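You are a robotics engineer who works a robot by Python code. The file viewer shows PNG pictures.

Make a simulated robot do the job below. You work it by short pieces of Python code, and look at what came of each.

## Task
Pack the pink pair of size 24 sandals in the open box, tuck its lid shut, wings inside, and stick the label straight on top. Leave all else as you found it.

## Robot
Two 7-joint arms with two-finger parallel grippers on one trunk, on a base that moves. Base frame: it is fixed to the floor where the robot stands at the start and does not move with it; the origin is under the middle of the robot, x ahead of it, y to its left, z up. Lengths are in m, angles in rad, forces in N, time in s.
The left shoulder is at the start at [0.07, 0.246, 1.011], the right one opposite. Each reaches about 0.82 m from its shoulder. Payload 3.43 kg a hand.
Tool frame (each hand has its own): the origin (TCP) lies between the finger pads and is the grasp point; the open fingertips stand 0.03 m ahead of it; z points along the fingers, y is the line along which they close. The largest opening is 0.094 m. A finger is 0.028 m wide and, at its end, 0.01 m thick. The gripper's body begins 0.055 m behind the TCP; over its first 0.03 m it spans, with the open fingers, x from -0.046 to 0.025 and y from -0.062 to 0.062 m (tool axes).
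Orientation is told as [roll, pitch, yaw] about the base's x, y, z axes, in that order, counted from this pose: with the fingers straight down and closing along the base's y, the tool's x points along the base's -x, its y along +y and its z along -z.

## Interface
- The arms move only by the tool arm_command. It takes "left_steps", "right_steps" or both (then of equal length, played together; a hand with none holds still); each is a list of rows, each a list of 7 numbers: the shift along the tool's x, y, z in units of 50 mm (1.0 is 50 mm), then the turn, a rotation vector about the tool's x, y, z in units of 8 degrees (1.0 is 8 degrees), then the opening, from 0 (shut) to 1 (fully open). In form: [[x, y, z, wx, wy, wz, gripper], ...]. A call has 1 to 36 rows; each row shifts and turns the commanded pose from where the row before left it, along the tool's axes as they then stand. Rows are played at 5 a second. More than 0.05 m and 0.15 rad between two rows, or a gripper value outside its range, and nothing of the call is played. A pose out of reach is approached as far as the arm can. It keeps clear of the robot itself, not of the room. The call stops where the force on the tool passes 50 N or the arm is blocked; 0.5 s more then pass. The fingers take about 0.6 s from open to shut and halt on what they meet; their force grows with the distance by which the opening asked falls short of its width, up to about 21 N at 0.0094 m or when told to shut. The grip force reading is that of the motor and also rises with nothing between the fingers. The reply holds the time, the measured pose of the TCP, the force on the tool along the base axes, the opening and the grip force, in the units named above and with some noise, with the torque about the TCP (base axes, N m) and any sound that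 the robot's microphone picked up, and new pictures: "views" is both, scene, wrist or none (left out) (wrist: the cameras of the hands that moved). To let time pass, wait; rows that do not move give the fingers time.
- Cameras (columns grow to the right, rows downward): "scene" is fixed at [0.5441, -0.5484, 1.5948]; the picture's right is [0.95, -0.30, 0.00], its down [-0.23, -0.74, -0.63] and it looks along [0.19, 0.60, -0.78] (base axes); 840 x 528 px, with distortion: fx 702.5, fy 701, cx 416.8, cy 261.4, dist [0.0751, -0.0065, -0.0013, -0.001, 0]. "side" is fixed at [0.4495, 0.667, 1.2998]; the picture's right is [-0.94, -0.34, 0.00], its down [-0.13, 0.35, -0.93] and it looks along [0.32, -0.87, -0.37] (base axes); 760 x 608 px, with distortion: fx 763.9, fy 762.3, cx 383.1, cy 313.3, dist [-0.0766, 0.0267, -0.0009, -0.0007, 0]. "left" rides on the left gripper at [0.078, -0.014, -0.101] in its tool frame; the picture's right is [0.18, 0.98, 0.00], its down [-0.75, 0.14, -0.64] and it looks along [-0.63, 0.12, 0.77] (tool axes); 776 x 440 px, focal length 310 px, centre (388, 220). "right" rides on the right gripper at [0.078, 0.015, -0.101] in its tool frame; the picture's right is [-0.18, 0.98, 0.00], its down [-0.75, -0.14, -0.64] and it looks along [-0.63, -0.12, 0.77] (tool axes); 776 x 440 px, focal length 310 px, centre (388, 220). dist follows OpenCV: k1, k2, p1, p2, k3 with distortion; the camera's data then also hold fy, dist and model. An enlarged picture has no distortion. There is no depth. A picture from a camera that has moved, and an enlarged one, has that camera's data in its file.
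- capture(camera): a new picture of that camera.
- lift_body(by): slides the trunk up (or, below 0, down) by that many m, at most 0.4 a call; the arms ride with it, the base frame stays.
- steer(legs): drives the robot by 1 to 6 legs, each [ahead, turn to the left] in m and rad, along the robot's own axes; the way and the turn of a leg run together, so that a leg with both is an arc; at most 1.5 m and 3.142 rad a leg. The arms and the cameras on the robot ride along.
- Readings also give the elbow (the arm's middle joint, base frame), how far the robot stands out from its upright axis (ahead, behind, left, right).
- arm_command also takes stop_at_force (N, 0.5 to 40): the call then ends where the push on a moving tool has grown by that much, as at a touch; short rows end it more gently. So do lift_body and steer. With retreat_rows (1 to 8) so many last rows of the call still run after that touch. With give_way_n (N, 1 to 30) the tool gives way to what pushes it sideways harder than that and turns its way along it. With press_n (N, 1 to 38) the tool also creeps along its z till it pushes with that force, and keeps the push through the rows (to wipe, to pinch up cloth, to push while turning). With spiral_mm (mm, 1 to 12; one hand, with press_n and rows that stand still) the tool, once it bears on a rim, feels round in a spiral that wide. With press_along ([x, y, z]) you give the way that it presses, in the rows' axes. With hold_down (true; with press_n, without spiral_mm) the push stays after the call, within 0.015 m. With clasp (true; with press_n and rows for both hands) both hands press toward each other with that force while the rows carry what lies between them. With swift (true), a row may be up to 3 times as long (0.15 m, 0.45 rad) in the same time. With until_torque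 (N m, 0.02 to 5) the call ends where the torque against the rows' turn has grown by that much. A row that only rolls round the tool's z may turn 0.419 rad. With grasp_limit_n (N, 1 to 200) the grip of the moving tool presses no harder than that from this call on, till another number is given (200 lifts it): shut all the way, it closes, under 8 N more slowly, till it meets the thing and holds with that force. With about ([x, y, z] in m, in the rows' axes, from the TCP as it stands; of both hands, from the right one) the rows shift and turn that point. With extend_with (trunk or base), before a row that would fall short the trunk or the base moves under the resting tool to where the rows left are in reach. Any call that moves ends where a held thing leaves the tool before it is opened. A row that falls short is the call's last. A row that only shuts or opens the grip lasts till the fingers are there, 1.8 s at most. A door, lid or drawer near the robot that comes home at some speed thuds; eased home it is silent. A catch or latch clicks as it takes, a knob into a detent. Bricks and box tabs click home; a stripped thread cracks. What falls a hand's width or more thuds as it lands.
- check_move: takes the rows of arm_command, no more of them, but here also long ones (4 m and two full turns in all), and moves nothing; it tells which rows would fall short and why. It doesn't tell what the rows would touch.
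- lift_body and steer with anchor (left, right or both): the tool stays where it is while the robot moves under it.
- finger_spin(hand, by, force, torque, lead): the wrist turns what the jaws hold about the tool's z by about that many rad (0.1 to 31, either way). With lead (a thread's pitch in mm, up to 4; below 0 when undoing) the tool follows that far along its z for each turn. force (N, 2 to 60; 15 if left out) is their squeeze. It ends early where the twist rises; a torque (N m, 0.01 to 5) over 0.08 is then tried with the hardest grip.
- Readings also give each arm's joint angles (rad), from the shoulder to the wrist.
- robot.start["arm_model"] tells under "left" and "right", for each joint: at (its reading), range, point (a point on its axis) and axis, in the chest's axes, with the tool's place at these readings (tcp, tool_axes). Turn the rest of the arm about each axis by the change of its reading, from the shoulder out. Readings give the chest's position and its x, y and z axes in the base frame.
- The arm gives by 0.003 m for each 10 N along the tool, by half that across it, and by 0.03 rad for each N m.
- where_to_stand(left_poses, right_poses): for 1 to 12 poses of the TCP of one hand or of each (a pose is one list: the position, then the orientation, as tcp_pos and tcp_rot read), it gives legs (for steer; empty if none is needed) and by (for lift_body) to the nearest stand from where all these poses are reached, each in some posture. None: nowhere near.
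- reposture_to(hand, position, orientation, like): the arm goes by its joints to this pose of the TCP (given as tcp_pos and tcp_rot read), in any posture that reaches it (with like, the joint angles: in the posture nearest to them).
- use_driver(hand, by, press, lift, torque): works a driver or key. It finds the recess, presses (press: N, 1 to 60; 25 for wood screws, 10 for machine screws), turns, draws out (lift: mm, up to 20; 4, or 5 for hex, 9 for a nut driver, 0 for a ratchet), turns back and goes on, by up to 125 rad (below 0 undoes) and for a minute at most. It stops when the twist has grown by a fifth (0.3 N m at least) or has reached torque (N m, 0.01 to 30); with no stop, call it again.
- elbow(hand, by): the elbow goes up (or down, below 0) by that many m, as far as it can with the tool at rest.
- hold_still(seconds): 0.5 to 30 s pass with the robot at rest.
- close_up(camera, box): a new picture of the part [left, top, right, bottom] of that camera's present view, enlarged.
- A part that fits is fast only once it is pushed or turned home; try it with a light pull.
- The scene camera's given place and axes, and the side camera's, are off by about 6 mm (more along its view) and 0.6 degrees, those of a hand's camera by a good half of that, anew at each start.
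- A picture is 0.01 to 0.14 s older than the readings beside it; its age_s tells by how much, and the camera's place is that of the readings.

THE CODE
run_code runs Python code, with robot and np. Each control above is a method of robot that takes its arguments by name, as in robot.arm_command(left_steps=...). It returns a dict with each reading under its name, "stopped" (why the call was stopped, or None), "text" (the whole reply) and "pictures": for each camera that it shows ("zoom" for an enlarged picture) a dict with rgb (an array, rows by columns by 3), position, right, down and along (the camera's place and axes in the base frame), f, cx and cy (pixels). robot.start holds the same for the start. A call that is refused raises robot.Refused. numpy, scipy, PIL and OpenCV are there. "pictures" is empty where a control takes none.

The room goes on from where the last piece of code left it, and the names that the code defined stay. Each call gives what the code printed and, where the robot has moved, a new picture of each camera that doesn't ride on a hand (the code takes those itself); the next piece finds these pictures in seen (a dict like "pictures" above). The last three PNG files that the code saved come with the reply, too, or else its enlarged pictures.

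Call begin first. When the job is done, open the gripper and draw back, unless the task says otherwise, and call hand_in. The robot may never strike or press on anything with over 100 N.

Request:
begin()

```text
The code runs in /workdir/runs/start0.
time_s: 0.0
left_tcp_pos: [0.4864, 0.1634, 0.9795]
left_tcp_rot: [0.001, 0.0, 0.0]
left_force: [-0.4, 0.2, -0.4]
left_moment: [-0.04, -0.03, 0.03]
left_grip_width: 0.0941
left_grasp_force: 0.1
left_joint angles: [2.862, -0.016, 0.218, 1.721, 0.332, -1.351, 0.616]
left_elbow: [0.1758, 0.2321, 1.2842]
right_tcp_pos: [0.4214, -0.3096, 0.9632]
right_tcp_rot: [0.0, 0.0, 0.0]
right_force: [0.1, 0.3, 0.1]
right_moment: [0.0, 0.01, 0.0]
right_grip_width: 0.0938
right_grasp_force: 0.0
right_joint angles: [2.96, -0.337, -0.377, 2.019, 0.791, -1.306, -0.169]
right_elbow: [0.1477, -0.1595, 1.2797]
trunk travel left (down, up): [-0.591, 0.249]
robot x, y, heading: [0.001, 0.0018, 0.0]
stands out: [0.545, 0.272, 0.309, 0.371]
chest position: [0.0005, -0.0009, 1.0105]
chest axes: [[1.0, 0.0, -0.0001], [0.0, 1.0, 0.0], [0.0001, 0.0, 1.0]]
at 0 s; pictures: scene, side
```

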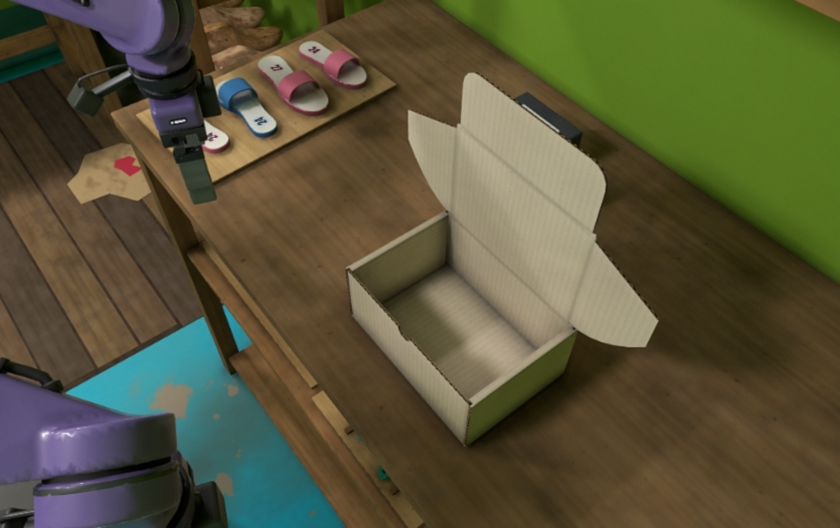

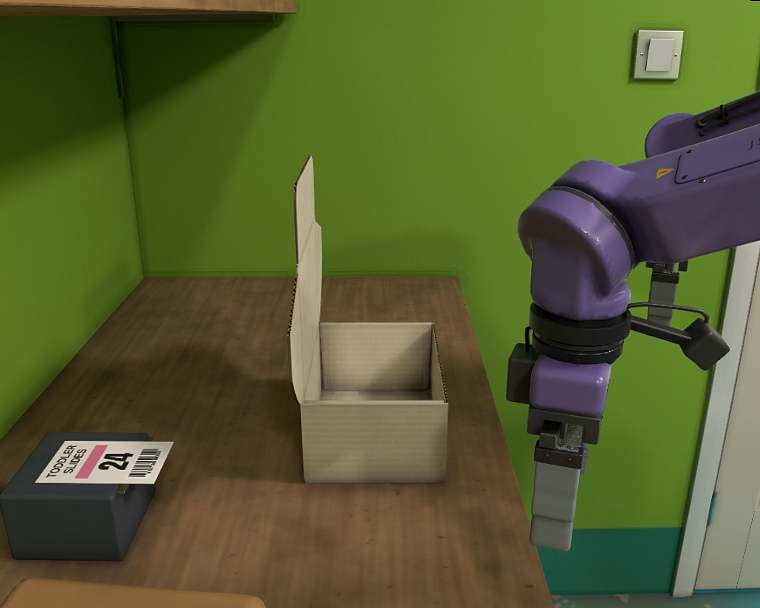

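```python
import json
print({k:v for k,v in robot.start.items() if k not in('pictures','text')})
for k,p in robot.start['pictures'].items(): print(k,{a:b for a,b in p.items() if a!='rgb'})
print([m for m in dir(robot) if not m.startswith('_')])
from PIL import Image
def save(p,name):
    Image.fromarray(np.asarray(p['rgb']).astype('uint8')).save(name)
r=robot.close_up(camera='scene',box=[110,10,410,200]); save(r['pictures']['zoom'],'a.png')
r=robot.capture(camera='left'); print(r['pictures'].keys()); save(r['pictures']['left'],'b.png')
r=robot.capture(camera='right'); save(r['pictures']['right'],'c.png')
```

```text
{'stopped': None, 'time_s': 0.0, 'left_tcp_pos': [0.4864, 0.1634, 0.9795], 'left_tcp_rot': [0.001, 0.0, 0.0], 'left_force': [-0.4, 0.2, -0.4], 'left_moment': [-0.04, -0.03, 0.03], 'left_grip_width': 0.0941, 'left_grasp_force': 0.1, 'left_joint angles': [2.862, -0.016, 0.218, 1.721, 0.332, -1.351, 0.616], 'left_elbow': [0.1758, 0.2321, 1.2842], 'right_tcp_pos': [0.4214, -0.3096, 0.9632], 'right_tcp_rot': [0.0, 0.0, 0.0], 'right_force': [0.1, 0.3, 0.1], 'right_moment': [0.0, 0.01, 0.0], 'right_grip_width': 0.0938, 'right_grasp_force': 0.0, 'right_joint angles': [2.96, -0.337, -0.377, 2.019, 0.791, -1.306, -0.169], 'right_elbow': [0.1477, -0.1595, 1.2797], 'trunk travel left (down, up)': [-0.591, 0.249], 'robot x, y, heading': [0.001, 0.0018, 0.0], 'stands out': [0.545, 0.272, 0.309, 0.371], 'chest position': [0.0005, -0.0009, 1.0105], 'chest axes': [[1.0, 0.0, -0.0001], [0.0, 1.0, 0.0], [0.0001, 0.0, 1.0]], 'arm_model': {'left': {'at': [2.86147, -0.01658, 0.21799, 1.72037, 0.33249, -1.35088, 0.6154], 'range': [[-1.15192, 2.96706], [-0.40143, 2.56563], [-2.56563, 2.56563], [0.03491, 2.51327], [-2.86234, 2.86234], [-2.86234, 2.86234], [-3.00197, 3.00197]], 'point':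 [[0.0699, 0.1771, 0.0001], [0.0699, 0.2463, 0.0001], [0.0939, 0.2449, 0.0835], [0.1777, 0.2351, 0.2702], [0.2847, 0.211, 0.2529], [0.4862, 0.163, 0.1589], [0.4862, 0.163, 0.1039]], 'axis': [[0.0, -1.0, 0.0], [-0.9611, 0.0, 0.2763], [-0.2763, 0.0166, -0.9609], [0.2123, 0.9762, -0.0442], [-0.8857, 0.2113, 0.4133], [-0.5001, -0.7071, 0.5], [-0.0004, 0.0, 1.0]], 'slides': [False, False, False, False, False, False, False], 'tcp': [0.4862, 0.163, -0.0311], 'tool_axes': [[-1.0, 0.0001, -0.0004], [0.0001, 1.0, 0.0], [0.0004, 0.0, -1.0]]}, 'right': {'at': [2.96008, -0.3372, -0.37699, 2.01952, 0.79046, -1.3062, -0.16982], 'range': [[-1.15192, 2.96706], [-0.40143, 2.56563], [-2.56563, 2.56563], [0.03491, 2.51327], [-2.86234, 2.86234], [-2.86234, 2.86234], [-3.00197, 3.00197]], 'point': [[0.0699, -0.1771, 0.0001], [0.0699, -0.2463, 0.0001], [0.0847, -0.2175, 0.0807], [0.147, -0.1608, 0.2674], [0.246, -0.2053, 0.2439], [0.4211, -0.3091, 0.1425], [0.4211, -0.3091, 0.0875]], 'axis': [[0.0, -1.0, 0.0], [0.9836, 0.0, -0.1804], [0.1703, 0.3308, 0.9282], [0.3066, 0.8774, -0.369], [0.7699, -0.4565, -0.4459], [-0.1461, -0.8536, -0.5001], [0.0003, -0.0001, -1.0]], 'slides': [False, False, False, False, False, False, False], 'tcp': [0.4211, -0.3091, -0.0475], 'tool_axes': [[-1.0, -0.0001, -0.0003], [-0.0001, 1.0, -0.0001], [0.0003, -0.0001, -1.0]]}}}
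scene {'position': array([ 0.5441, -0.5484,  1.5948]), 'right': array([ 0.9537, -0.3007,  0.    ]), 'down': array([-0.2335, -0.7408, -0.6299]), 'along': array([ 0.1894,  0.6007, -0.7767]), 'f': 702.5, 'cx': 416.8, 'cy': 261.4, 'fy': 701.0, 'dist': array([ 0.0751, -0.0065, -0.0013, -0.001 ,  0.    ]), 'model': 'radial', 'age_s': 0.093}
right {'position': array([ 0.3434, -0.2954,  1.0644]), 'right': array([0.185 , 0.9827, 0.0019]), 'down': array([ 0.7539, -0.1431,  0.6411]), 'along': array([ 0.6303, -0.1172, -0.7674]), 'f': 310.0, 'cx': 388.0, 'cy': 220.0, 'age_s': 0.096}
left {'position': array([0.4094, 0.149 , 1.0797]), 'right': array([-1.822e-01,  9.832e-01, -8.000e-04]), 'down': array([0.7543, 0.1403, 0.6414]), 'along': array([ 0.6308,  0.1163, -0.7672]), 'f': 310.0, 'cx': 388.0, 'cy': 220.0, 'age_s': 0.12}
side {'position': array([0.4495, 0.667 , 1.2998]), 'right': array([-0.9391, -0.3438,  0.    ]), 'down': array([-0.1268,  0.3463, -0.9295]), 'along': array([ 0.3195, -0.8729, -0.3688]), 'f': 763.9, 'cx': 383.1, 'cy': 313.3, 'fy': 762.3, 'dist': array([-0.0766,  0.0267, -0.0009, -0.0007,  0.    ]), 'model': 'radial', 'age_s': 0.105}
['Refused', 'start']
dict_keys(['left'])
at 0 s; pictures: a.png, b.png, c.png
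```

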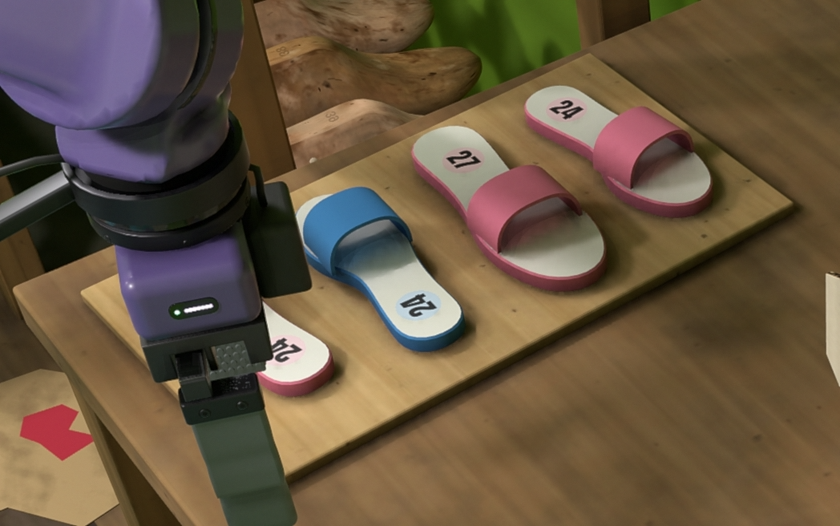

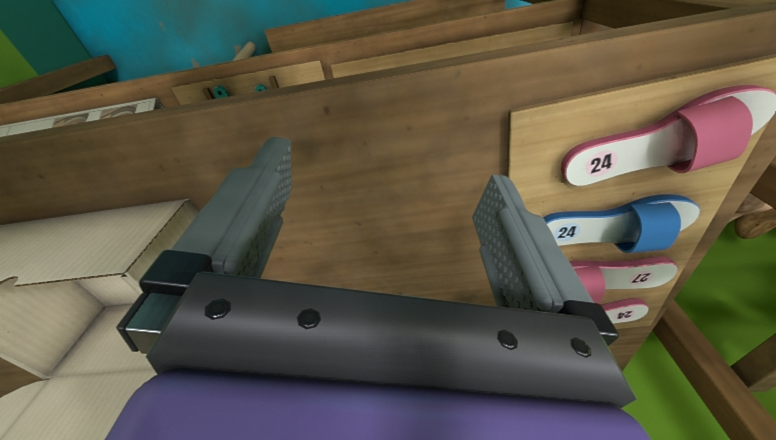

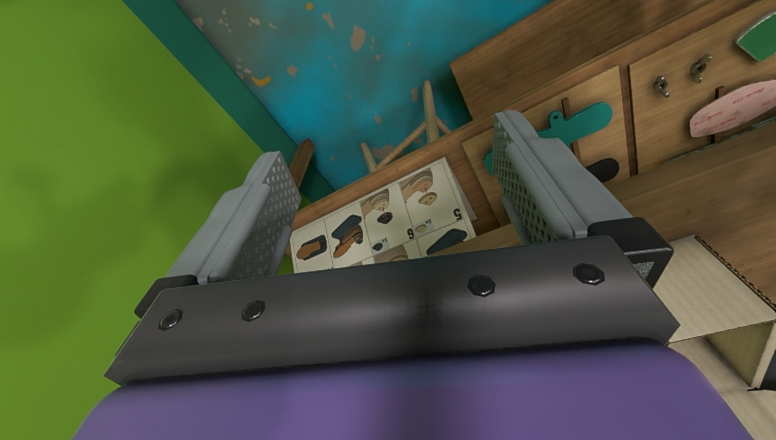

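```python
import cv2
from scipy.spatial.transform import Rotation as Rot
def ray(p,u,v):
    f=p['f'];fy=p.get('fy',f)
    if p.get('dist') is not None and np.any(p['dist']):
        K=np.array([[f,0,p['cx']],[0,fy,p['cy']],[0,0,1.]])
        x,y=cv2.undistortPoints(np.array([[[u,v]]],float),K,np.array(p['dist'],float))[0,0]
    else: x,y=(u-p['cx'])/f,(v-p['cy'])/fy
    d=np.array(p['along'])+x*np.array(p['right'])+y*np.array(p['down'])
    return np.array(p['position'],float),d/np.linalg.norm(d)
def onz(p,u,v,z):
    o,d=ray(p,u,v); return o+d*(z-o[2])/d[2]
def tri(*obs):
    A=np.zeros((3,3));b=np.zeros(3);rs=[]
    for p,u,v in obs:
        o,d=ray(p,u,v);M=np.eye(3)-np.outer(d,d);A+=M;b+=M@o;rs.append((o,M))
    X=np.linalg.solve(A,b)
    return X,[round(float(np.linalg.norm(M@(X-o)))*1000,1) for o,M in rs]
def proj(p,X):
    d=np.array(X,float)-np.array(p['position'])
    c=np.array([d@p['right'],d@p['down'],d@p['along']])
    f=p['f'];fy=p.get('fy',f)
    K=np.array([[f,0,p['cx']],[0,fy,p['cy']],[0,0,1.]])
    dist=np.array(p['dist'],float) if p.get('dist') is not None else np.zeros(5)
    return cv2.projectPoints(c.reshape(1,1,3),np.zeros(3),np.zeros(3),K,dist)[0][0,0]
np.set_printoptions(precision=4,suppress=True)
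def zoom(cam,box,name):
    r=robot.close_up(camera=cam,box=box); p=r['pictures']['zoom']; save(p,name); return p
Z1=zoom('scene',[330,190,680,460],'a.png')
Z2=zoom('side',[250,300,470,500],'b.png')
Z3=zoom('side',[0,410,200,570],'c.png')
for Z in (Z1,Z2,Z3): print(Z['rgb'].shape,{a:b for a,b in Z.items() if a!='rgb'})
```

```text
(526, 840, 3) {'position': array([ 0.5441, -0.5484,  1.5948]), 'right': array([ 0.9537, -0.3007,  0.    ]), 'down': array([-0.2335, -0.7408, -0.6299]), 'along': array([ 0.1894,  0.6007, -0.7767]), 'f': 1371.5, 'cx': 250.0, 'cy': 139.4, 'age_s': 0.093}
(607, 760, 3) {'position': array([0.4495, 0.667 , 1.2998]), 'right': array([-0.9391, -0.3438,  0.    ]), 'down': array([-0.1268,  0.3463, -0.9295]), 'along': array([ 0.3195, -0.8729, -0.3688]), 'f': 2296.4, 'cx': 449.8, 'cy': 40.0, 'age_s': 0.105}
(607, 760, 3) {'position': array([0.4495, 0.667 , 1.2998]), 'right': array([-0.9391, -0.3438,  0.    ]), 'down': array([-0.1268,  0.3463, -0.9295]), 'along': array([ 0.3195, -0.8729, -0.3688]), 'f': 2780.4, 'cx': 1429.9, 'cy': -355.0, 'age_s': 0.105}
at 0 s; pictures: a.png, b.png, c.png
```

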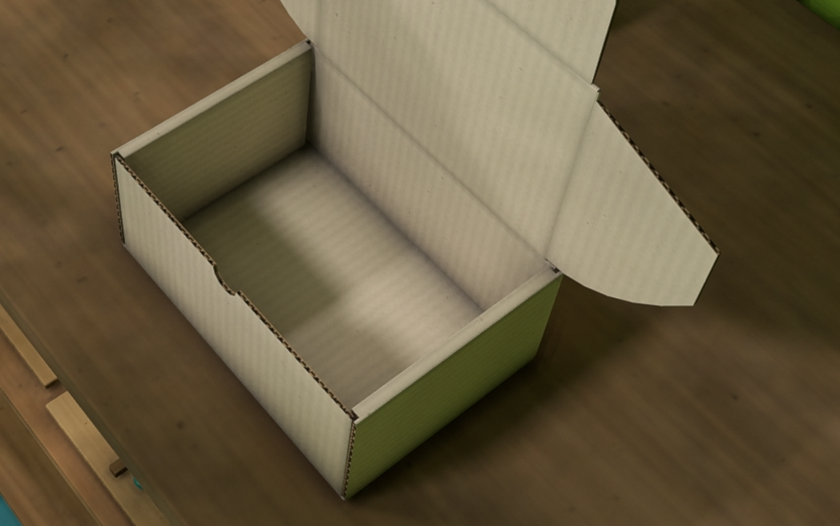

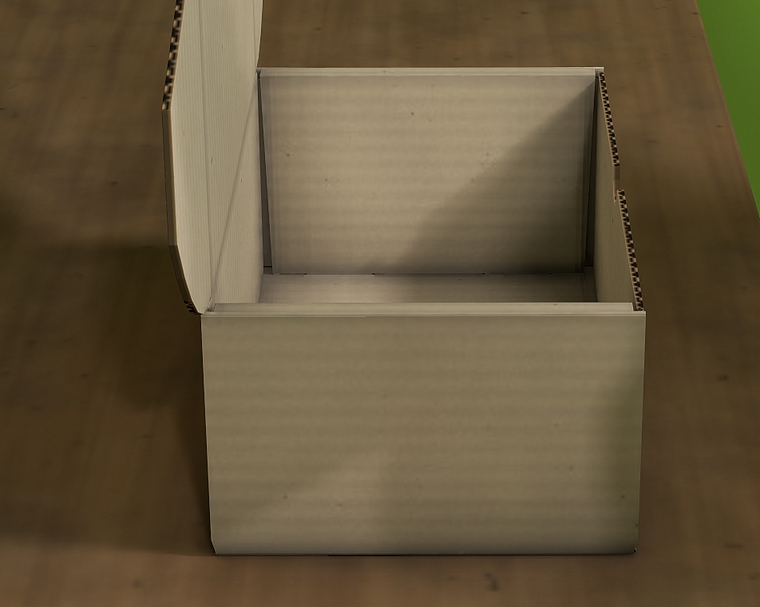

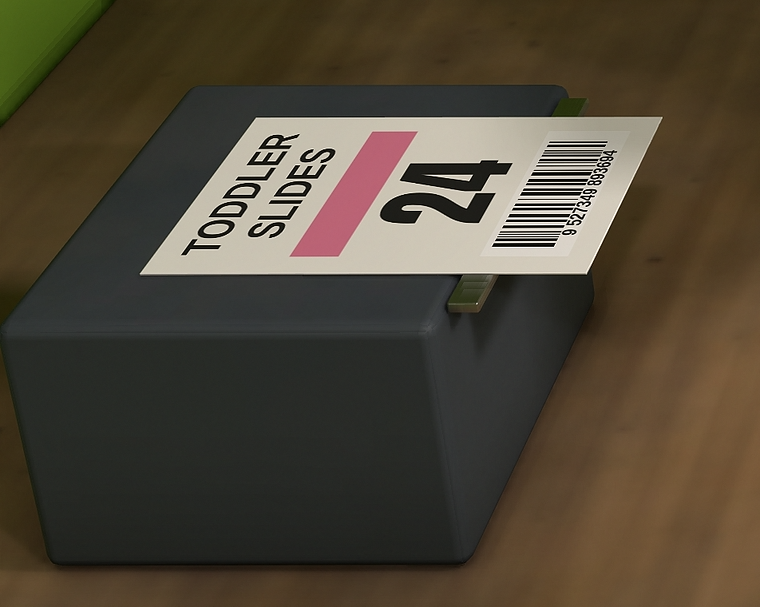

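```python
S=robot.start['pictures']['scene'];D=robot.start['pictures']['side']
for n,a,b in [('FL',(112,153),(646,312)),('FR',(353,421),(603,68)),('BR',(563,273),(257,68)),('BL',(306,39),(201,315)),('FLb',(123,243),(637,552))]:
    print(n,*tri((Z1,*a),(Z2,*b)))
Z4=zoom('scene',[390,55,680,365],'a.png')
Z5=zoom('side',[200,140,420,420],'b.png')
Z6=zoom('scene',[490,70,610,170],'c.png')
```

```text
FL [ 0.6243 -0.0119  0.922 ] [1.9, 1.9]
FR [ 0.7048 -0.2294  0.9173] [1.4, 1.4]
BR [ 0.8514 -0.1783  0.9183] [2.7, 2.7]
BL [0.7693 0.0426 0.9225] [0.6, 0.6]
FLb [ 0.6243 -0.0126  0.8243] [2.3, 2.3]
at 0 s; pictures: a.png, b.png, c.png
```

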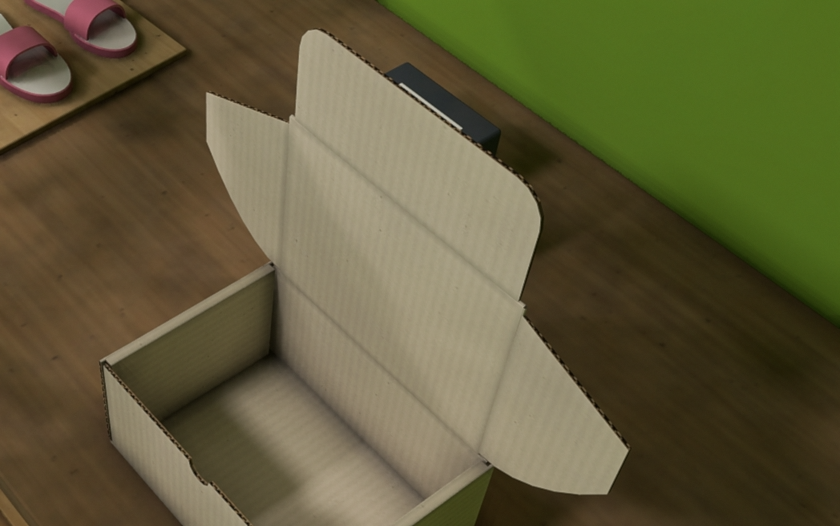

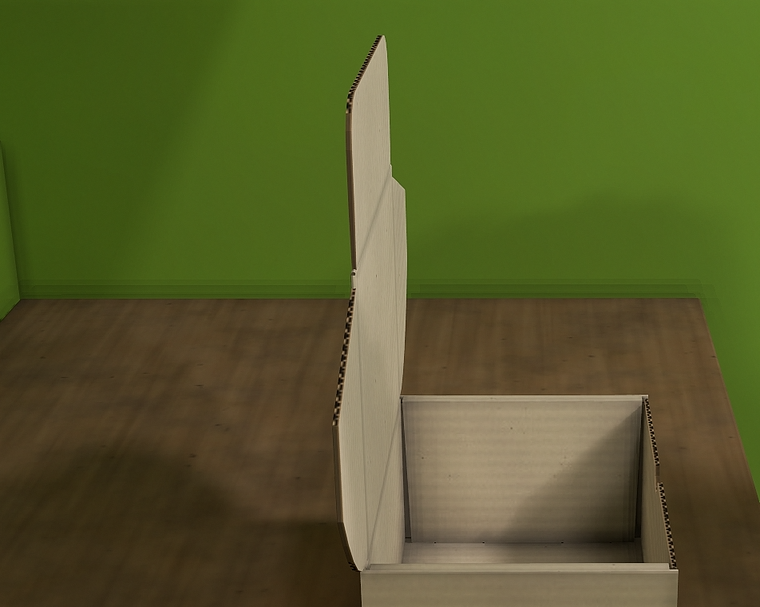

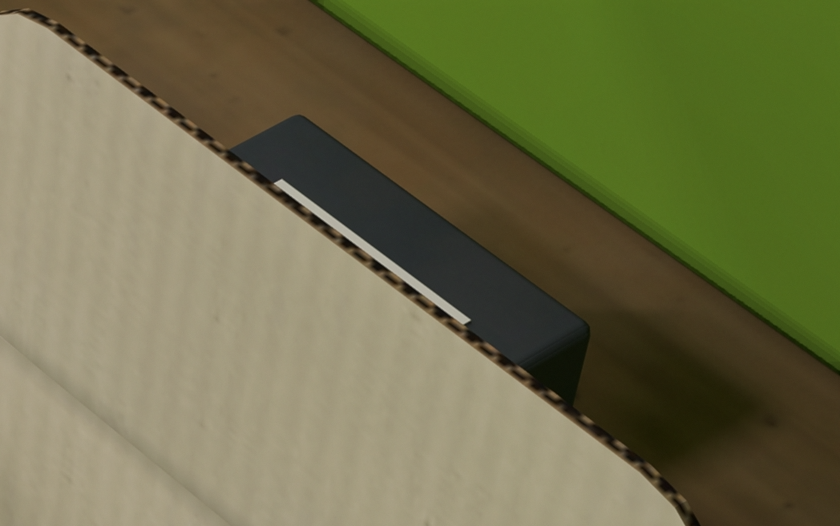

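```python
TH=np.radians(20.1)
RT=Rot.from_euler('z',TH).as_matrix()
def T(X): return RT.T@np.array(X,float)   # base -> table frame
def B(X): return RT@np.array(X,float)
for n,a,b in [('FL',(112,153),(646,312)),('FR',(353,421),(603,68)),('BR',(563,273),(257,68)),('BL',(306,39),(201,315)),('FLb',(123,243),(637,552))]:
    print(n,T(tri((Z1,*a),(Z2,*b))[0]))
for n,a,b in [('lid TL',(291,117),(354,272)),('lid TR',(524,304),(391,166)),('wingL tip',(207,93),(336,423)),('wingL low',(207,142),(341,522)),('wingR tip',(629,449),(405,190)),('flapL top',(318,30),(349,97)),('flapR top',(530,187),(382,36))]:
    X,e=tri((Z4,*a),(Z5,*b)); print(n,T(X),e)
for n,a,b in [('label back L',(280,179),(140,274)),('label back R',(471,321),(256,117)),('disp BL',(299,115),(0,330)),('disp BR',(590,325),(192,86))]:
    X,e=tri((Z6,*a),(Z3,*b)); print(n,T(X),e)
    if n=='label back L': zl=X[2]
for a in [(140,274),(256,117),(662,117),(587,274),(433,330),(560,86)]: print('lab',T(onz(Z3,*a,zl)))
print('table')
for a in [(112,113),(200,240),(420,515),(430,0),(840,285)]: print(T(onz(S,*a,0.824)))
for a in [(459,277),(143,277),(552,600),(0,440)]: print(T(onz(D,*a,0.824)))
print('sandals')
for a in [(225,148),(270,130),(225,85),(262,60),(322,108),(303,44),(362,82),(397,84),(215,180),(137,115)]: print(a,T(onz(S,*a,0.845)))
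```

```text
FL [ 0.5822 -0.2258  0.922 ]
FR [ 0.5831 -0.4577  0.9173]
BR [ 0.7383 -0.4601  0.9183]
BL [ 0.7371 -0.2244  0.9225]
FLb [ 0.582  -0.2264  0.8243]
lid TL [ 0.7372 -0.2366  1.0709] [3.0, 3.0]
lid TR [ 0.7391 -0.4455  1.0675] [4.5, 4.5]
wingL tip [ 0.7359 -0.1461  1.0348] [2.0, 2.0]
wingL low [ 0.7355 -0.1464  0.989 ] [1.6, 1.6]
wingR tip [ 0.7388 -0.5385  1.0276] [3.7, 3.7]
flapL top [ 0.7389 -0.2541  1.1481] [4.2, 4.2]
flapR top [ 0.7403 -0.4277  1.1454] [5.1, 5.1]
label back L [ 0.9767 -0.1136  0.9032] [5.9, 5.9]
label back R [ 0.9783 -0.1908  0.9012] [5.7, 5.7]
disp BL [ 1.0028 -0.0938  0.9011] [6.4, 6.4]
disp BR [ 1.005  -0.2113  0.8992] [6.1, 6.1]
lab [ 0.9691 -0.1076  0.9032]
lab [ 0.9694 -0.181   0.9032]
lab [ 0.8594 -0.181   0.9032]
lab [ 0.859  -0.1076  0.9032]
lab [ 0.8893 -0.0845  0.9032]
lab [ 0.8918 -0.1973  0.9032]
table
[0.4958 0.3563 0.824 ]
[0.4812 0.0146 0.824 ]
[ 0.49   -0.4903  0.824 ]
[1.1348 0.3095 0.824 ]
[ 1.1292 -0.5866  0.824 ]
[ 0.5056 -0.9168  0.824 ]
[ 1.1157 -0.9177  0.824 ]
[ 0.5037 -0.0465  0.824 ]
[ 1.1134 -0.3113  0.824 ]
sandals
(225, 148) [0.5953 0.1445 0.845 ]
(270, 130) [0.6728 0.1396 0.845 ]
(225, 85) [0.6712 0.2856 0.845 ]
(262, 60) [0.7569 0.3101 0.845 ]
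(322, 108) [0.7692 0.1357 0.845 ]
(303, 44) [0.8401 0.3078 0.845 ]
(362, 82) [0.8618 0.1527 0.845 ]
(397, 84) [0.9063 0.1118 0.845 ]
(215, 180) [0.5494 0.0899 0.845 ]
(137, 115) [0.5207 0.2994 0.845 ]
at 0 s; pictures: none, as the robot has not moved
```

```python
import time
R0=np.diag([-1.,1,-1])
def rpy2R(r): return Rot.from_euler('xyz',r).as_matrix()@R0
def R2rpy(R): return Rot.from_matrix(R@R0).as_euler('xyz')
st={'r':robot.start}
grip={'left':1.0,'right':1.0}
def upd(r):
    if 'left_tcp_pos' in r: st['r']=r
    return r
def pose(h):
    "TCP pose in the table frame"
    r=st['r']; return T(r[h+'_tcp_pos']), RT.T@rpy2R(r[h+'_tcp_rot'])
def bpose(p,R): return list(map(float,B(p)))+list(map(float,R2rpy(RT@R)))
def axes(z,x=None,y=None):
    z=np.array(z,float);z/=np.linalg.norm(z)
    if x is not None:
        x=np.array(x,float);x=x-z*(x@z);x/=np.linalg.norm(x);y=np.cross(z,x)
    else:
        y=np.array(y,float);y=y-z*(y@z);y/=np.linalg.norm(y);x=np.cross(y,z)
    return np.column_stack([x,y,z])
def Rx(a): return Rot.from_euler('x',a,degrees=True).as_matrix()
def Ry(a): return Rot.from_euler('y',a,degrees=True).as_matrix()
def Rz(a): return Rot.from_euler('z',a,degrees=True).as_matrix()
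def nsteps(p0,Ra,p1,Rb,ds,da):
    return max(1,int(np.ceil(max(np.linalg.norm(np.array(p1)-p0)/ds,np.linalg.norm(Rot.from_matrix(Ra.T@Rb).as_rotvec())/da)-1e-9)))
def interp(p0,Ra,p1,Rb,n):
    rv=Rot.from_matrix(Ra.T@Rb).as_rotvec()
    return [(p0+(np.array(p1,float)-p0)*k/n,Ra@Rot.from_rotvec(rv*k/n).as_matrix()) for k in range(1,n+1)]
def torows(p,R,seq,g):
    rows=[]
    for i,(q,Q) in enumerate(seq):
        d=R.T@(np.array(q)-p)/0.05; w=np.degrees(Rot.from_matrix(R.T@Q).as_rotvec())/8
        rows.append([*map(float,d),*map(float,w),float(g[i] if hasattr(g,'__len__') else g)]); p,R=np.array(q,float),Q
    return rows
def brief(r,hs=('left','right')):
    print('t',r['time_s'],'stopped:',r['stopped'],{k:r[k] for k in r if 'sound' in k or 'heard' in k})
    for h in hs:
        p,R=pose(h)
        print(' ',h,'p',p,'z',R[:,2].round(3),'x',R[:,0].round(3),'F',T(r[h+'_force']).round(1),'M',T(r[h+'_moment']).round(2),'w',r[h+'_grip_width'],'gf',r[h+'_grasp_force'],'elb',T(r[h+'_elbow']).round(2))
def plan(way,ds=0.04,da=0.13,start=None):
    "way: dict hand -> list of (p,R) waypoints (same count)"
    cur={h:(start[h] if start else pose(h)) for h in way}; seq={h:[] for h in way}
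    for i in range(len(next(iter(way.values())))):
        tg={h:(np.array(way[h][i][0] if way[h][i][0] is not None else cur[h][0],float), way[h][i][1] if way[h][i][1] is not None else cur[h][1]) for h in way}
        n=max(nsteps(*cur[h],*tg[h],ds,da) for h in way)
        for h in way: seq[h]+=interp(*cur[h],*tg[h],n); cur[h]=tg[h]
    return seq
def go(way,g=None,ds=0.04,da=0.13,still=0,quiet=False,**kw):
    seq=plan(way,ds,da)
    if g is not None:
        for h in way: grip[h]=g[h] if isinstance(g,dict) else g
    rows={h:torows(*pose(h),seq[h],grip[h])+[[0,0,0,0,0,0,float(grip[h])]]*still for h in way}
    n=len(next(iter(rows.values())))
    for i in range(0,n,36):
        r=upd(robot.arm_command(**{h+'_steps':rows[h][i:i+36] for h in way},**kw))
        if r['stopped']: break
    if not quiet or r['stopped']: brief(r,list(way))
    return r
def mv(h,p=None,R=None,g=None,**kw): return go({h:[(p,R)]},g,**kw)
def setgrip(h,g,n=1,**kw):
    grip[h]=g
    r=upd(robot.arm_command(**{h+'_steps':[[0,0,0,0,0,0,float(g)]]*n},**kw)); brief(r,[h]); return r
def chk(way,ds=0.04,da=0.13):
    rows={}
    for h in way:
        p,R=pose(h);seq=[]
        pp,RR=p,R
        for q,Q in way[h]:
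            pp=np.array(q,float) if q is not None else pp; RR=Q if Q is not None else RR; seq.append((pp,RR))
        rows[h+'_steps']=torows(p,R,seq,grip[h])
    r=robot.check_move(**rows); print(r['text']); return r
def cap(c,name=None):
    p=robot.capture(camera=c)['pictures'][c]
    if name: save(p,name)
    return p
def onzT(p,u,v,z): return T(onz(p,u,v,z))
def triT(*o):
    X,e=tri(*o); return T(X),e
def projT(p,X): return proj(p,B(X))
DOWN=R0.copy()
r=robot.where_to_stand(left_poses=[bpose([0.59,0.22,0.87],DOWN),bpose([0.85,0.22,0.87],DOWN),bpose([0.68,-0.34,0.87],DOWN),bpose([0.68,-0.34,1.02],DOWN)])
print(r['text'])
save(zoom('scene',[150,220,460,528],'a.png'),'a.png')
```

```text
legs: [[0.0, -0.321], [0.2372, 0.0], [0.0, 0.059]]
by: 0.0
at 0 s; pictures: scene, side, a.png
```

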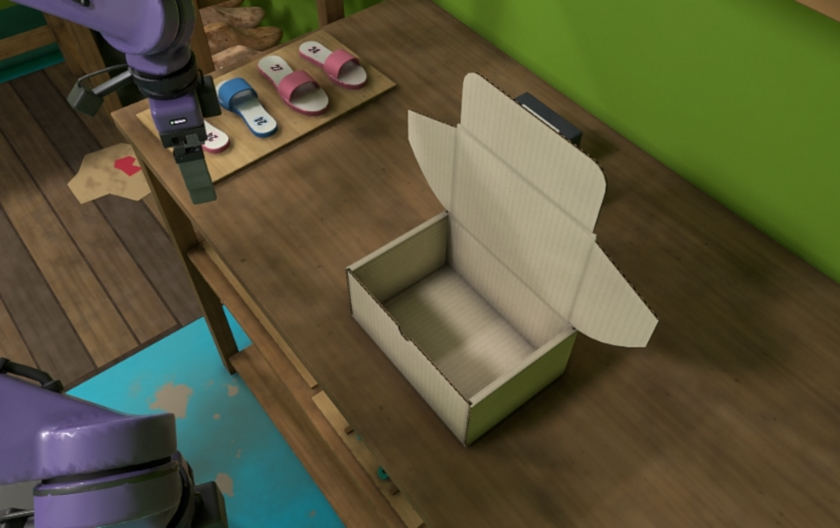

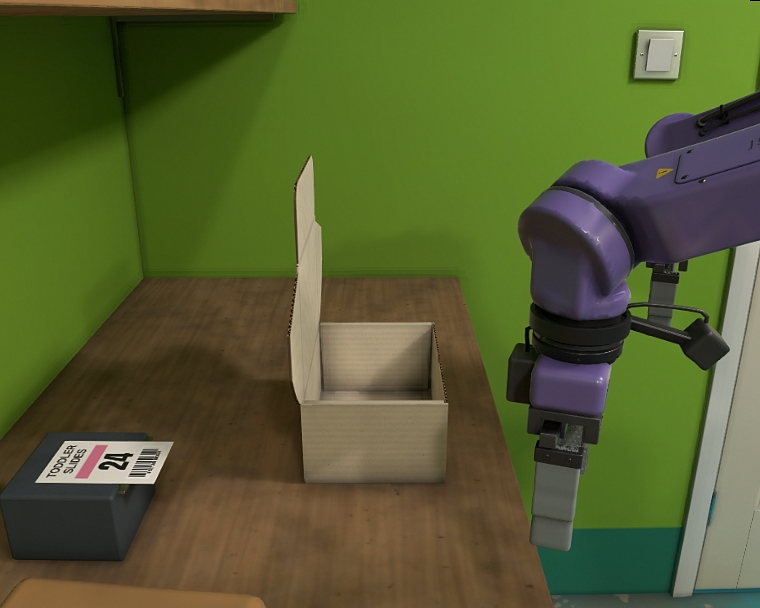

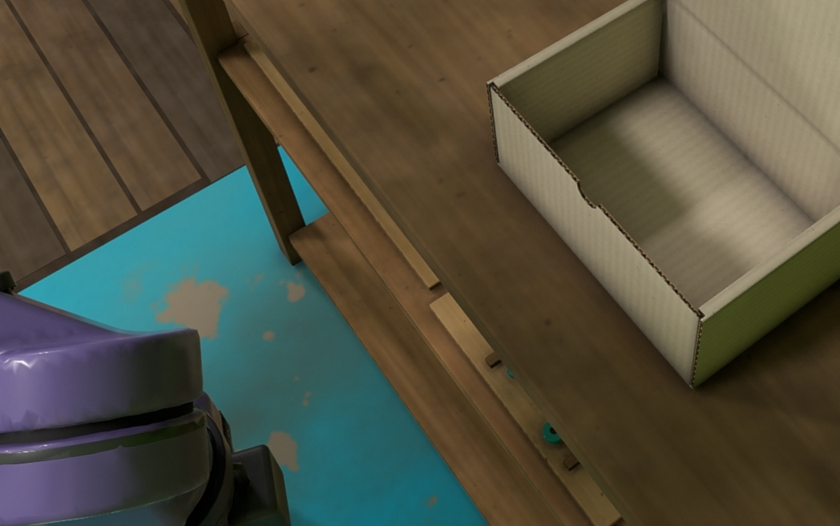

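```python
AM=robot.start['arm_model']
def fk(h,q):
    m=AM[h];R=np.eye(3);t=np.zeros(3);pts=[]
    for i in range(7):
        a=np.array(m['axis'][i]);a/=np.linalg.norm(a);p=np.array(m['point'][i])
        pts.append(R@p+t)
        Q=Rot.from_rotvec(a*(q[i]-m['at'][i])).as_matrix()
        t=t+R@(p-Q@p);R=R@Q
    return R@np.array(m['tcp'])+t, R@np.array(m['tool_axes']).T, pts
print(fk('left',st['r']['left_joint angles'])[:2])
PR=robot.start['pictures']['right']
for a in [(428,82),(365,145),(434,140)]: print(a,onzT(PR,*a,0.02),onzT(PR,*a,0.2))
print(onzT(S,232,372,0))
r=mv('left',[0.60,0.21,1.04],DOWN)
L1=cap('left','a.png')
print(r['text'])
```

```text
(array([ 0.486 ,  0.1632, -0.031 ]), array([[-1.    , -0.0004,  0.0003],
       [-0.0004,  1.    ,  0.0001],
       [-0.0003,  0.0001, -1.    ]]))
(428, 82) [ 0.5428 -0.4357  0.02  ] [ 0.4873 -0.4288  0.2   ]
(365, 145) [ 0.622  -0.7296  0.02  ] [ 0.5529 -0.672   0.2   ]
(434, 140) [ 0.7333 -0.5048  0.02  ] [ 0.645  -0.4859  0.2   ]
[0.5103 0.3215 0.    ]
t 2.1 stopped: None {}
  left p [0.6001 0.2085 1.0398] z [-0.001  0.    -1.   ] x [-1.     0.002  0.001] F [-0.9 -0.3  0.1] M [0.   0.   0.02] w 0.0941 gf 0.1 elb [0.27 0.24 1.27]
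time_s: 2.1
left_tcp_pos: [0.4919, 0.402, 1.0398]
left_tcp_rot: [0.0, 0.001, 0.349]
left_force: [-0.7, -0.6, 0.1]
left_moment: [0.0, 0.0, 0.02]
left_grip_width: 0.0941
left_grasp_force: 0.1
left_joint angles: [2.885, 0.239, -0.211, 1.487, 0.305, -1.618, 0.602]
left_elbow: [0.1687, 0.32, 1.2723]
right_tcp_pos: [0.4216, -0.3099, 0.9629]
right_tcp_rot: [0.0, 0.0, 0.0]
right_force: [-0.4, -0.8, -0.4]
right_moment: [0.02, -0.03, -0.01]
right_grip_width: 0.0938
right_grasp_force: 0.0
right_joint angles: [2.96, -0.337, -0.377, 2.019, 0.791, -1.306, -0.169]
right_elbow: [0.1477, -0.1595, 1.2797]
left joints allow a turn about the tool's z of: [5.061, -2.793]
trunk travel left (down, up): [-0.591, 0.249]
robot x, y, heading: [0.001, 0.0018, 0.0]
stands out: [0.542, 0.272, 0.465, 0.372]
chest position: [0.0007, -0.0013, 1.0105]
chest axes: [[1.0, 0.0, -0.0003], [0.0, 1.0, 0.0005], [0.0003, -0.0005, 1.0]]
at 2 s; pictures: scene, side, a.png
```

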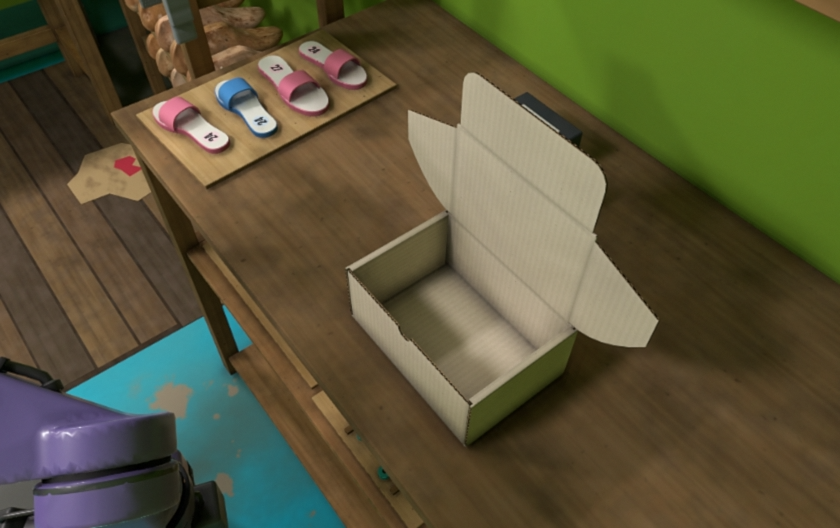

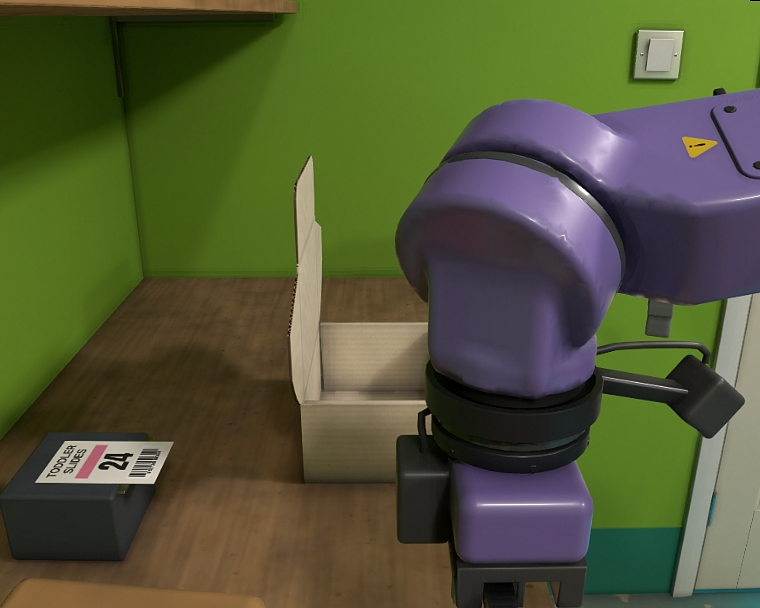

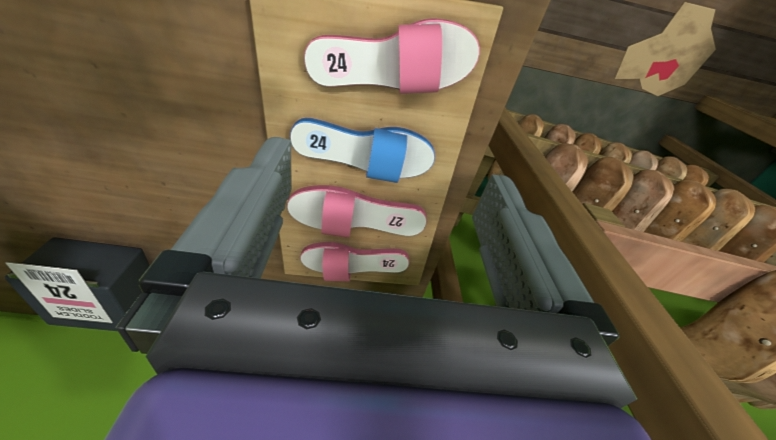

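```python
def projN(p,Xb):
    d=Xb-np.array(p['position']); c=np.stack([d@p['right'],d@p['down'],d@p['along']],-1)
    x=c[...,0]/c[...,2];y=c[...,1]/c[...,2]
    if p.get('dist') is not None:
        k1,k2,p1,p2,k3=p['dist'];r2=x*x+y*y;k=1+k1*r2+k2*r2*r2+k3*r2**3
        x,y=x*k+2*p1*x*y+p2*(r2+2*x*x),y*k+p1*(r2+2*y*y)+2*p2*x*y
    u=x*p['f']+p['cx'];v=y*p.get('fy',p['f'])+p['cy']
    u=np.where(c[...,2]>0,u,-1e4)
    return u,v
def ortho(p,z,ur,vr,s=2500,grid=0.02):
    "top view: up=+u, left=+v"
    H=int((ur[1]-ur[0])*s);W=int((vr[1]-vr[0])*s)
    U,V=np.meshgrid(ur[1]-np.arange(H)/s,vr[1]-np.arange(W)/s,indexing='ij')
    X=np.stack([U,V,np.full_like(U,z)],-1)@RT.T
    u,v=projN(p,X)
    im=cv2.remap(np.asarray(p['rgb']).astype('uint8'),u.astype('f4'),v.astype('f4'),cv2.INTER_CUBIC)
    if grid:
        ov=im.copy()
        for a in np.arange(np.ceil(ur[0]/grid),ur[1]/grid)*grid:
            y=int(round((ur[1]-a)*s));cv2.line(ov,(0,y),(W,y),(0,255,255),1);cv2.putText(im,'%.2f'%a,(0,y-2),0,0.4,(255,255,0),1);cv2.putText(ov,'%.2f'%a,(0,y-2),0,0.4,(255,255,0),1)
        for a in np.arange(np.ceil(vr[0]/grid),vr[1]/grid)*grid:
            x=int(round((vr[1]-a)*s));cv2.line(ov,(x,0),(x,H),(0,255,255),1);cv2.putText(im,'%.2f'%a,(x+1,H-4),0,0.35,(255,255,0),1);cv2.putText(ov,'%.2f'%a,(x+1,H-4),0,0.35,(255,255,0),1)
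        im=cv2.addWeighted(im,0.7,ov,0.3,0)
    return im
def sv(im,name): Image.fromarray(im).save(name)
ZS=zoom('scene',[130,20,400,190],'c.png')
ZL=zoom('left',[250,0,520,290],'b.png')
sv(np.hstack([ortho(ZL,0.85,(0.52,0.92),(0.1,0.33),2000),ortho(ZS,0.85,(0.52,0.92),(0.1,0.33),2000)]),'a.png')
```

```text
at 2 s; pictures: c.png, b.png, a.png
```

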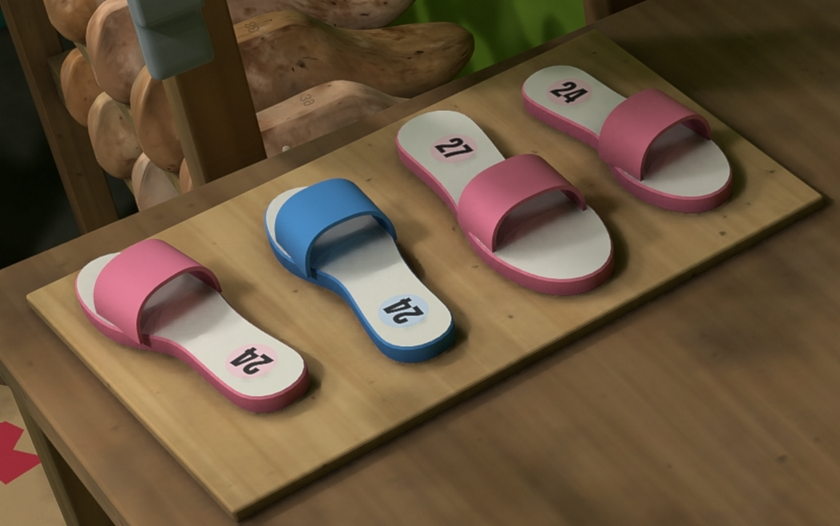

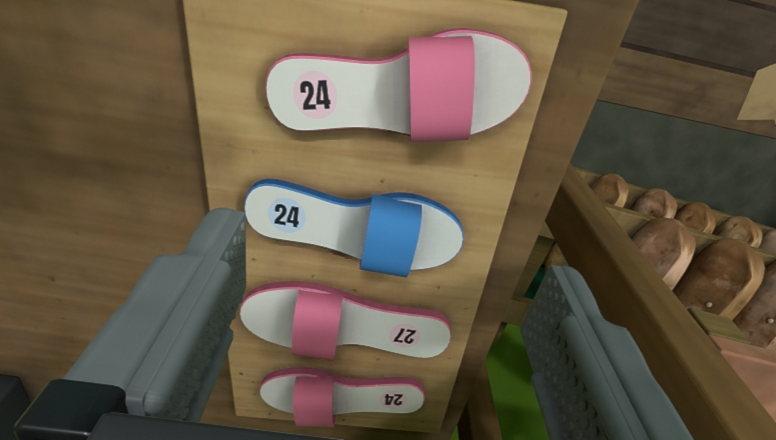

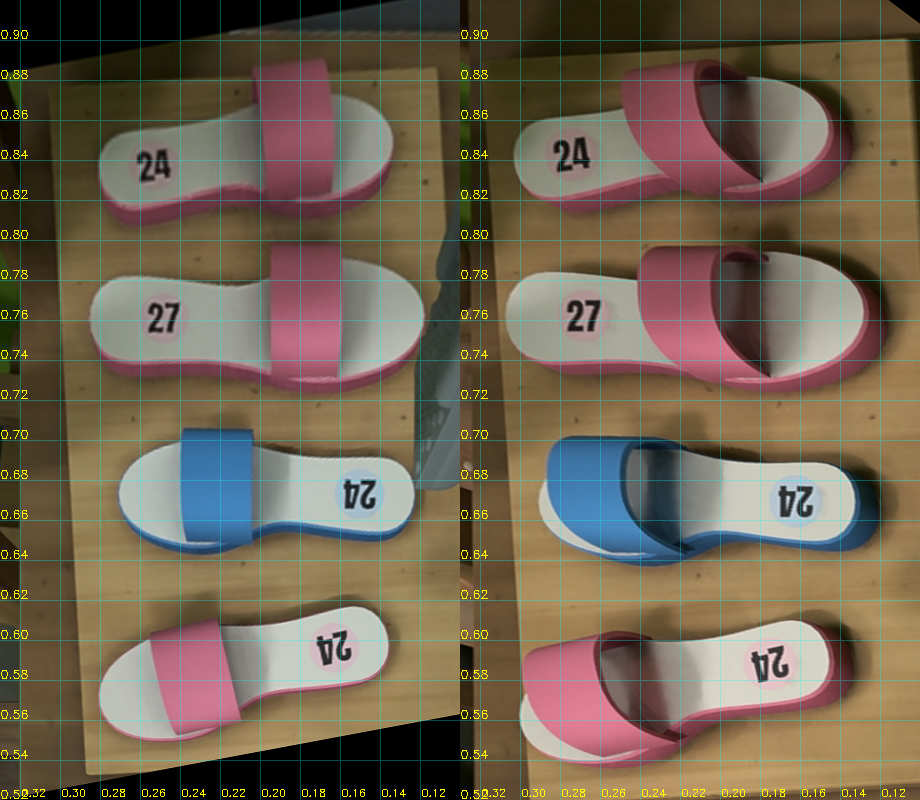

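```python
r=mv('left',[0.45,0.05,1.04],Ry(40)@DOWN)
L2=cap('left','a.png')
sv(ortho(L2,0.0,(-0.1,0.9),(-0.8,0.6),600,0.1),'b.png')
```

```text
t 4.1 stopped: None {}
  left p [0.4503 0.0526 1.0403] z [-0.642 -0.005 -0.767] x [-0.767  0.003  0.642] F [-0.7  0.6  0. ] M [ 0.02 -0.01 -0.02] w 0.0941 gf 0.1 elb [0.27 0.19 1.27]
at 4 s; pictures: scene, side, a.png, b.png
```

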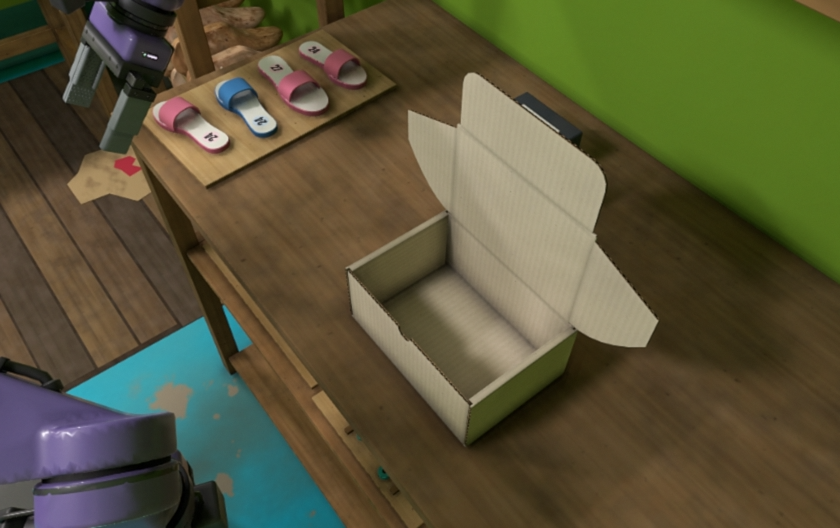

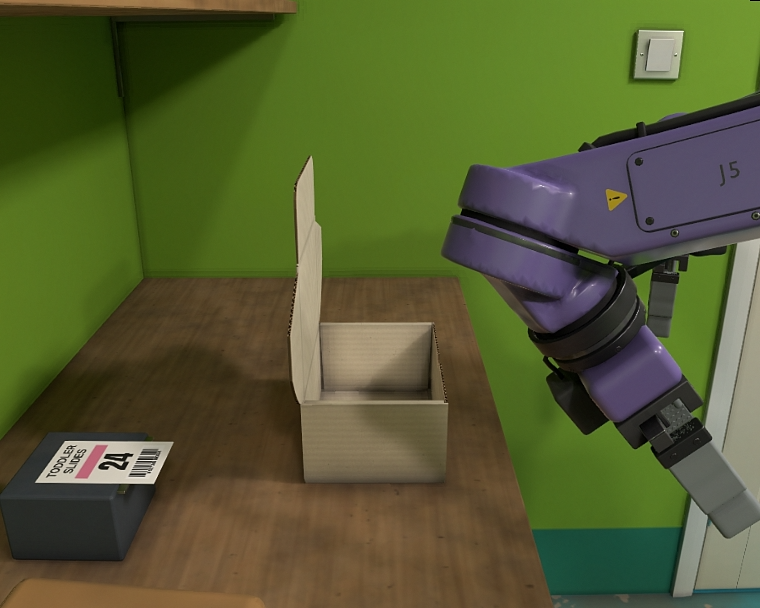

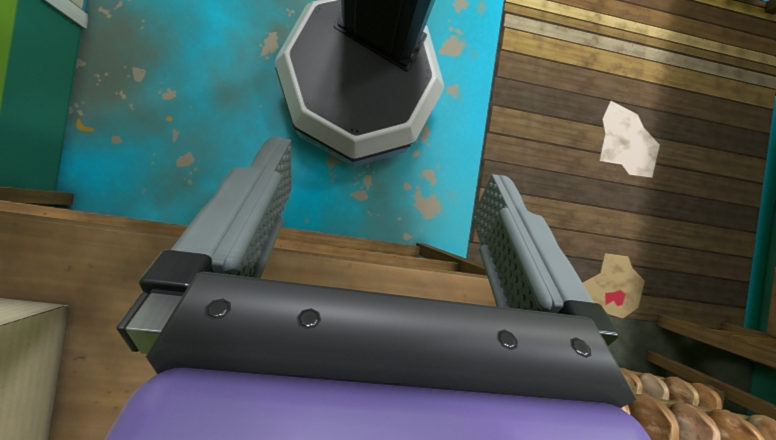

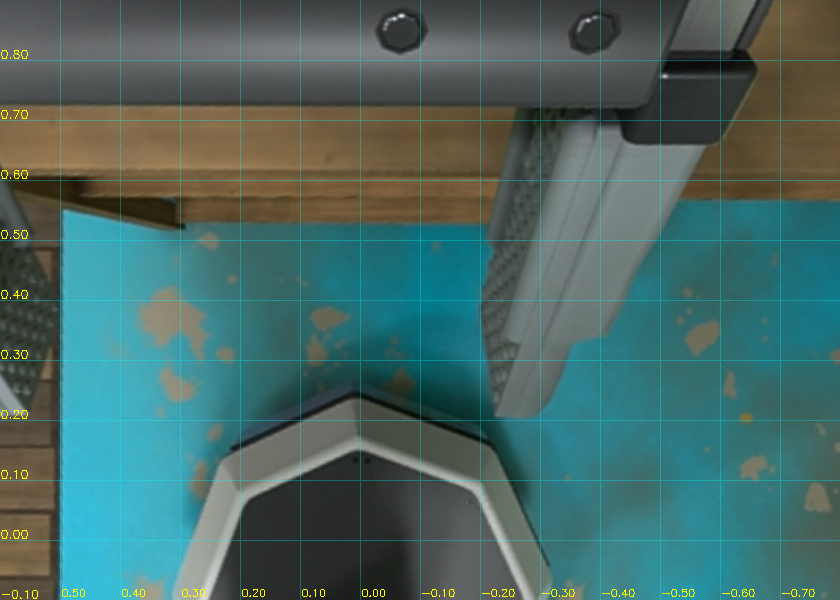

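```python
r=upd(robot.lift_body(by=0.10)); brief(r)
pr,Rr=pose('right')
chk({'right':[(T([0.32,-0.36,1.07]),Rr)]})
r=go({'right':[(T([0.32,-0.36,1.07]),Rr)],'left':[(T([0.40,0.25,1.10]),RT.T@DOWN)]})
def drive_to(u,v,head_deg=0,back=False):
    x,y,h=st['r']['robot x, y, heading']; g=B([u,v,0]); d=g[:2]-[x,y]
    a=np.arctan2(d[1],d[0]); L=float(np.linalg.norm(d))
    if back: a+=np.pi; L=-L
    w=lambda t:float((t+np.pi)%(2*np.pi)-np.pi)
    return [[0.0,w(a-h)],[L,0.0],[0.0,w(TH+np.radians(head_deg)-a)]]
print(drive_to(0.185,-0.15), r['stands out'])
```

```text
t 6.0 stopped: None {}
  left p [0.4514 0.0513 1.1404] z [-0.643 -0.005 -0.766] x [-0.766  0.002  0.643] F [0.2 0.  0. ] M [-0.01  0.    0.02] w 0.0941 gf 0.0 elb [0.28 0.18 1.37]
  right p [ 0.2885 -0.4362  1.062 ] z [ 0.  0. -1.] x [-0.939  0.344  0.   ] F [ 0.4  0.2 -0.1] M [-0.02  0.03  0.  ] w 0.0938 gf 0.0 elb [ 0.09 -0.2   1.38]
right hand would fall short: row 1 (row 1: the arm would meet the robot's body; short by 0.113 m and 0.0 rad; another posture of the arm reaches the last pose; with extend_with the robot looks for a place from which the rows are in reach)
t 6.8 stopped: None {}
  right p [ 0.29   -0.4349  1.0632] z [ 0.  0. -1.] x [-0.939  0.344  0.   ] F [-0.6 -0.4  0.2] M [ 0.01 -0.   -0.04] w 0.0938 gf 0.0 elb [ 0.09 -0.2   1.38]
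  left p [0.4505 0.0597 1.134 ] z [-0.551  0.015 -0.835] x [-0.833  0.059  0.551] F [ 1.   0.3 -0.4] M [-0.01 -0.01  0.02] w 0.0941 gf 0.1 elb [0.26 0.19 1.38]
[[0.0, -0.33901091273008266], [0.23781696902846605, 0.0], [0.0, 0.6898220923809433]] [0.564, 0.272, 0.314, 0.371]
at 7 s; pictures: scene, side
```

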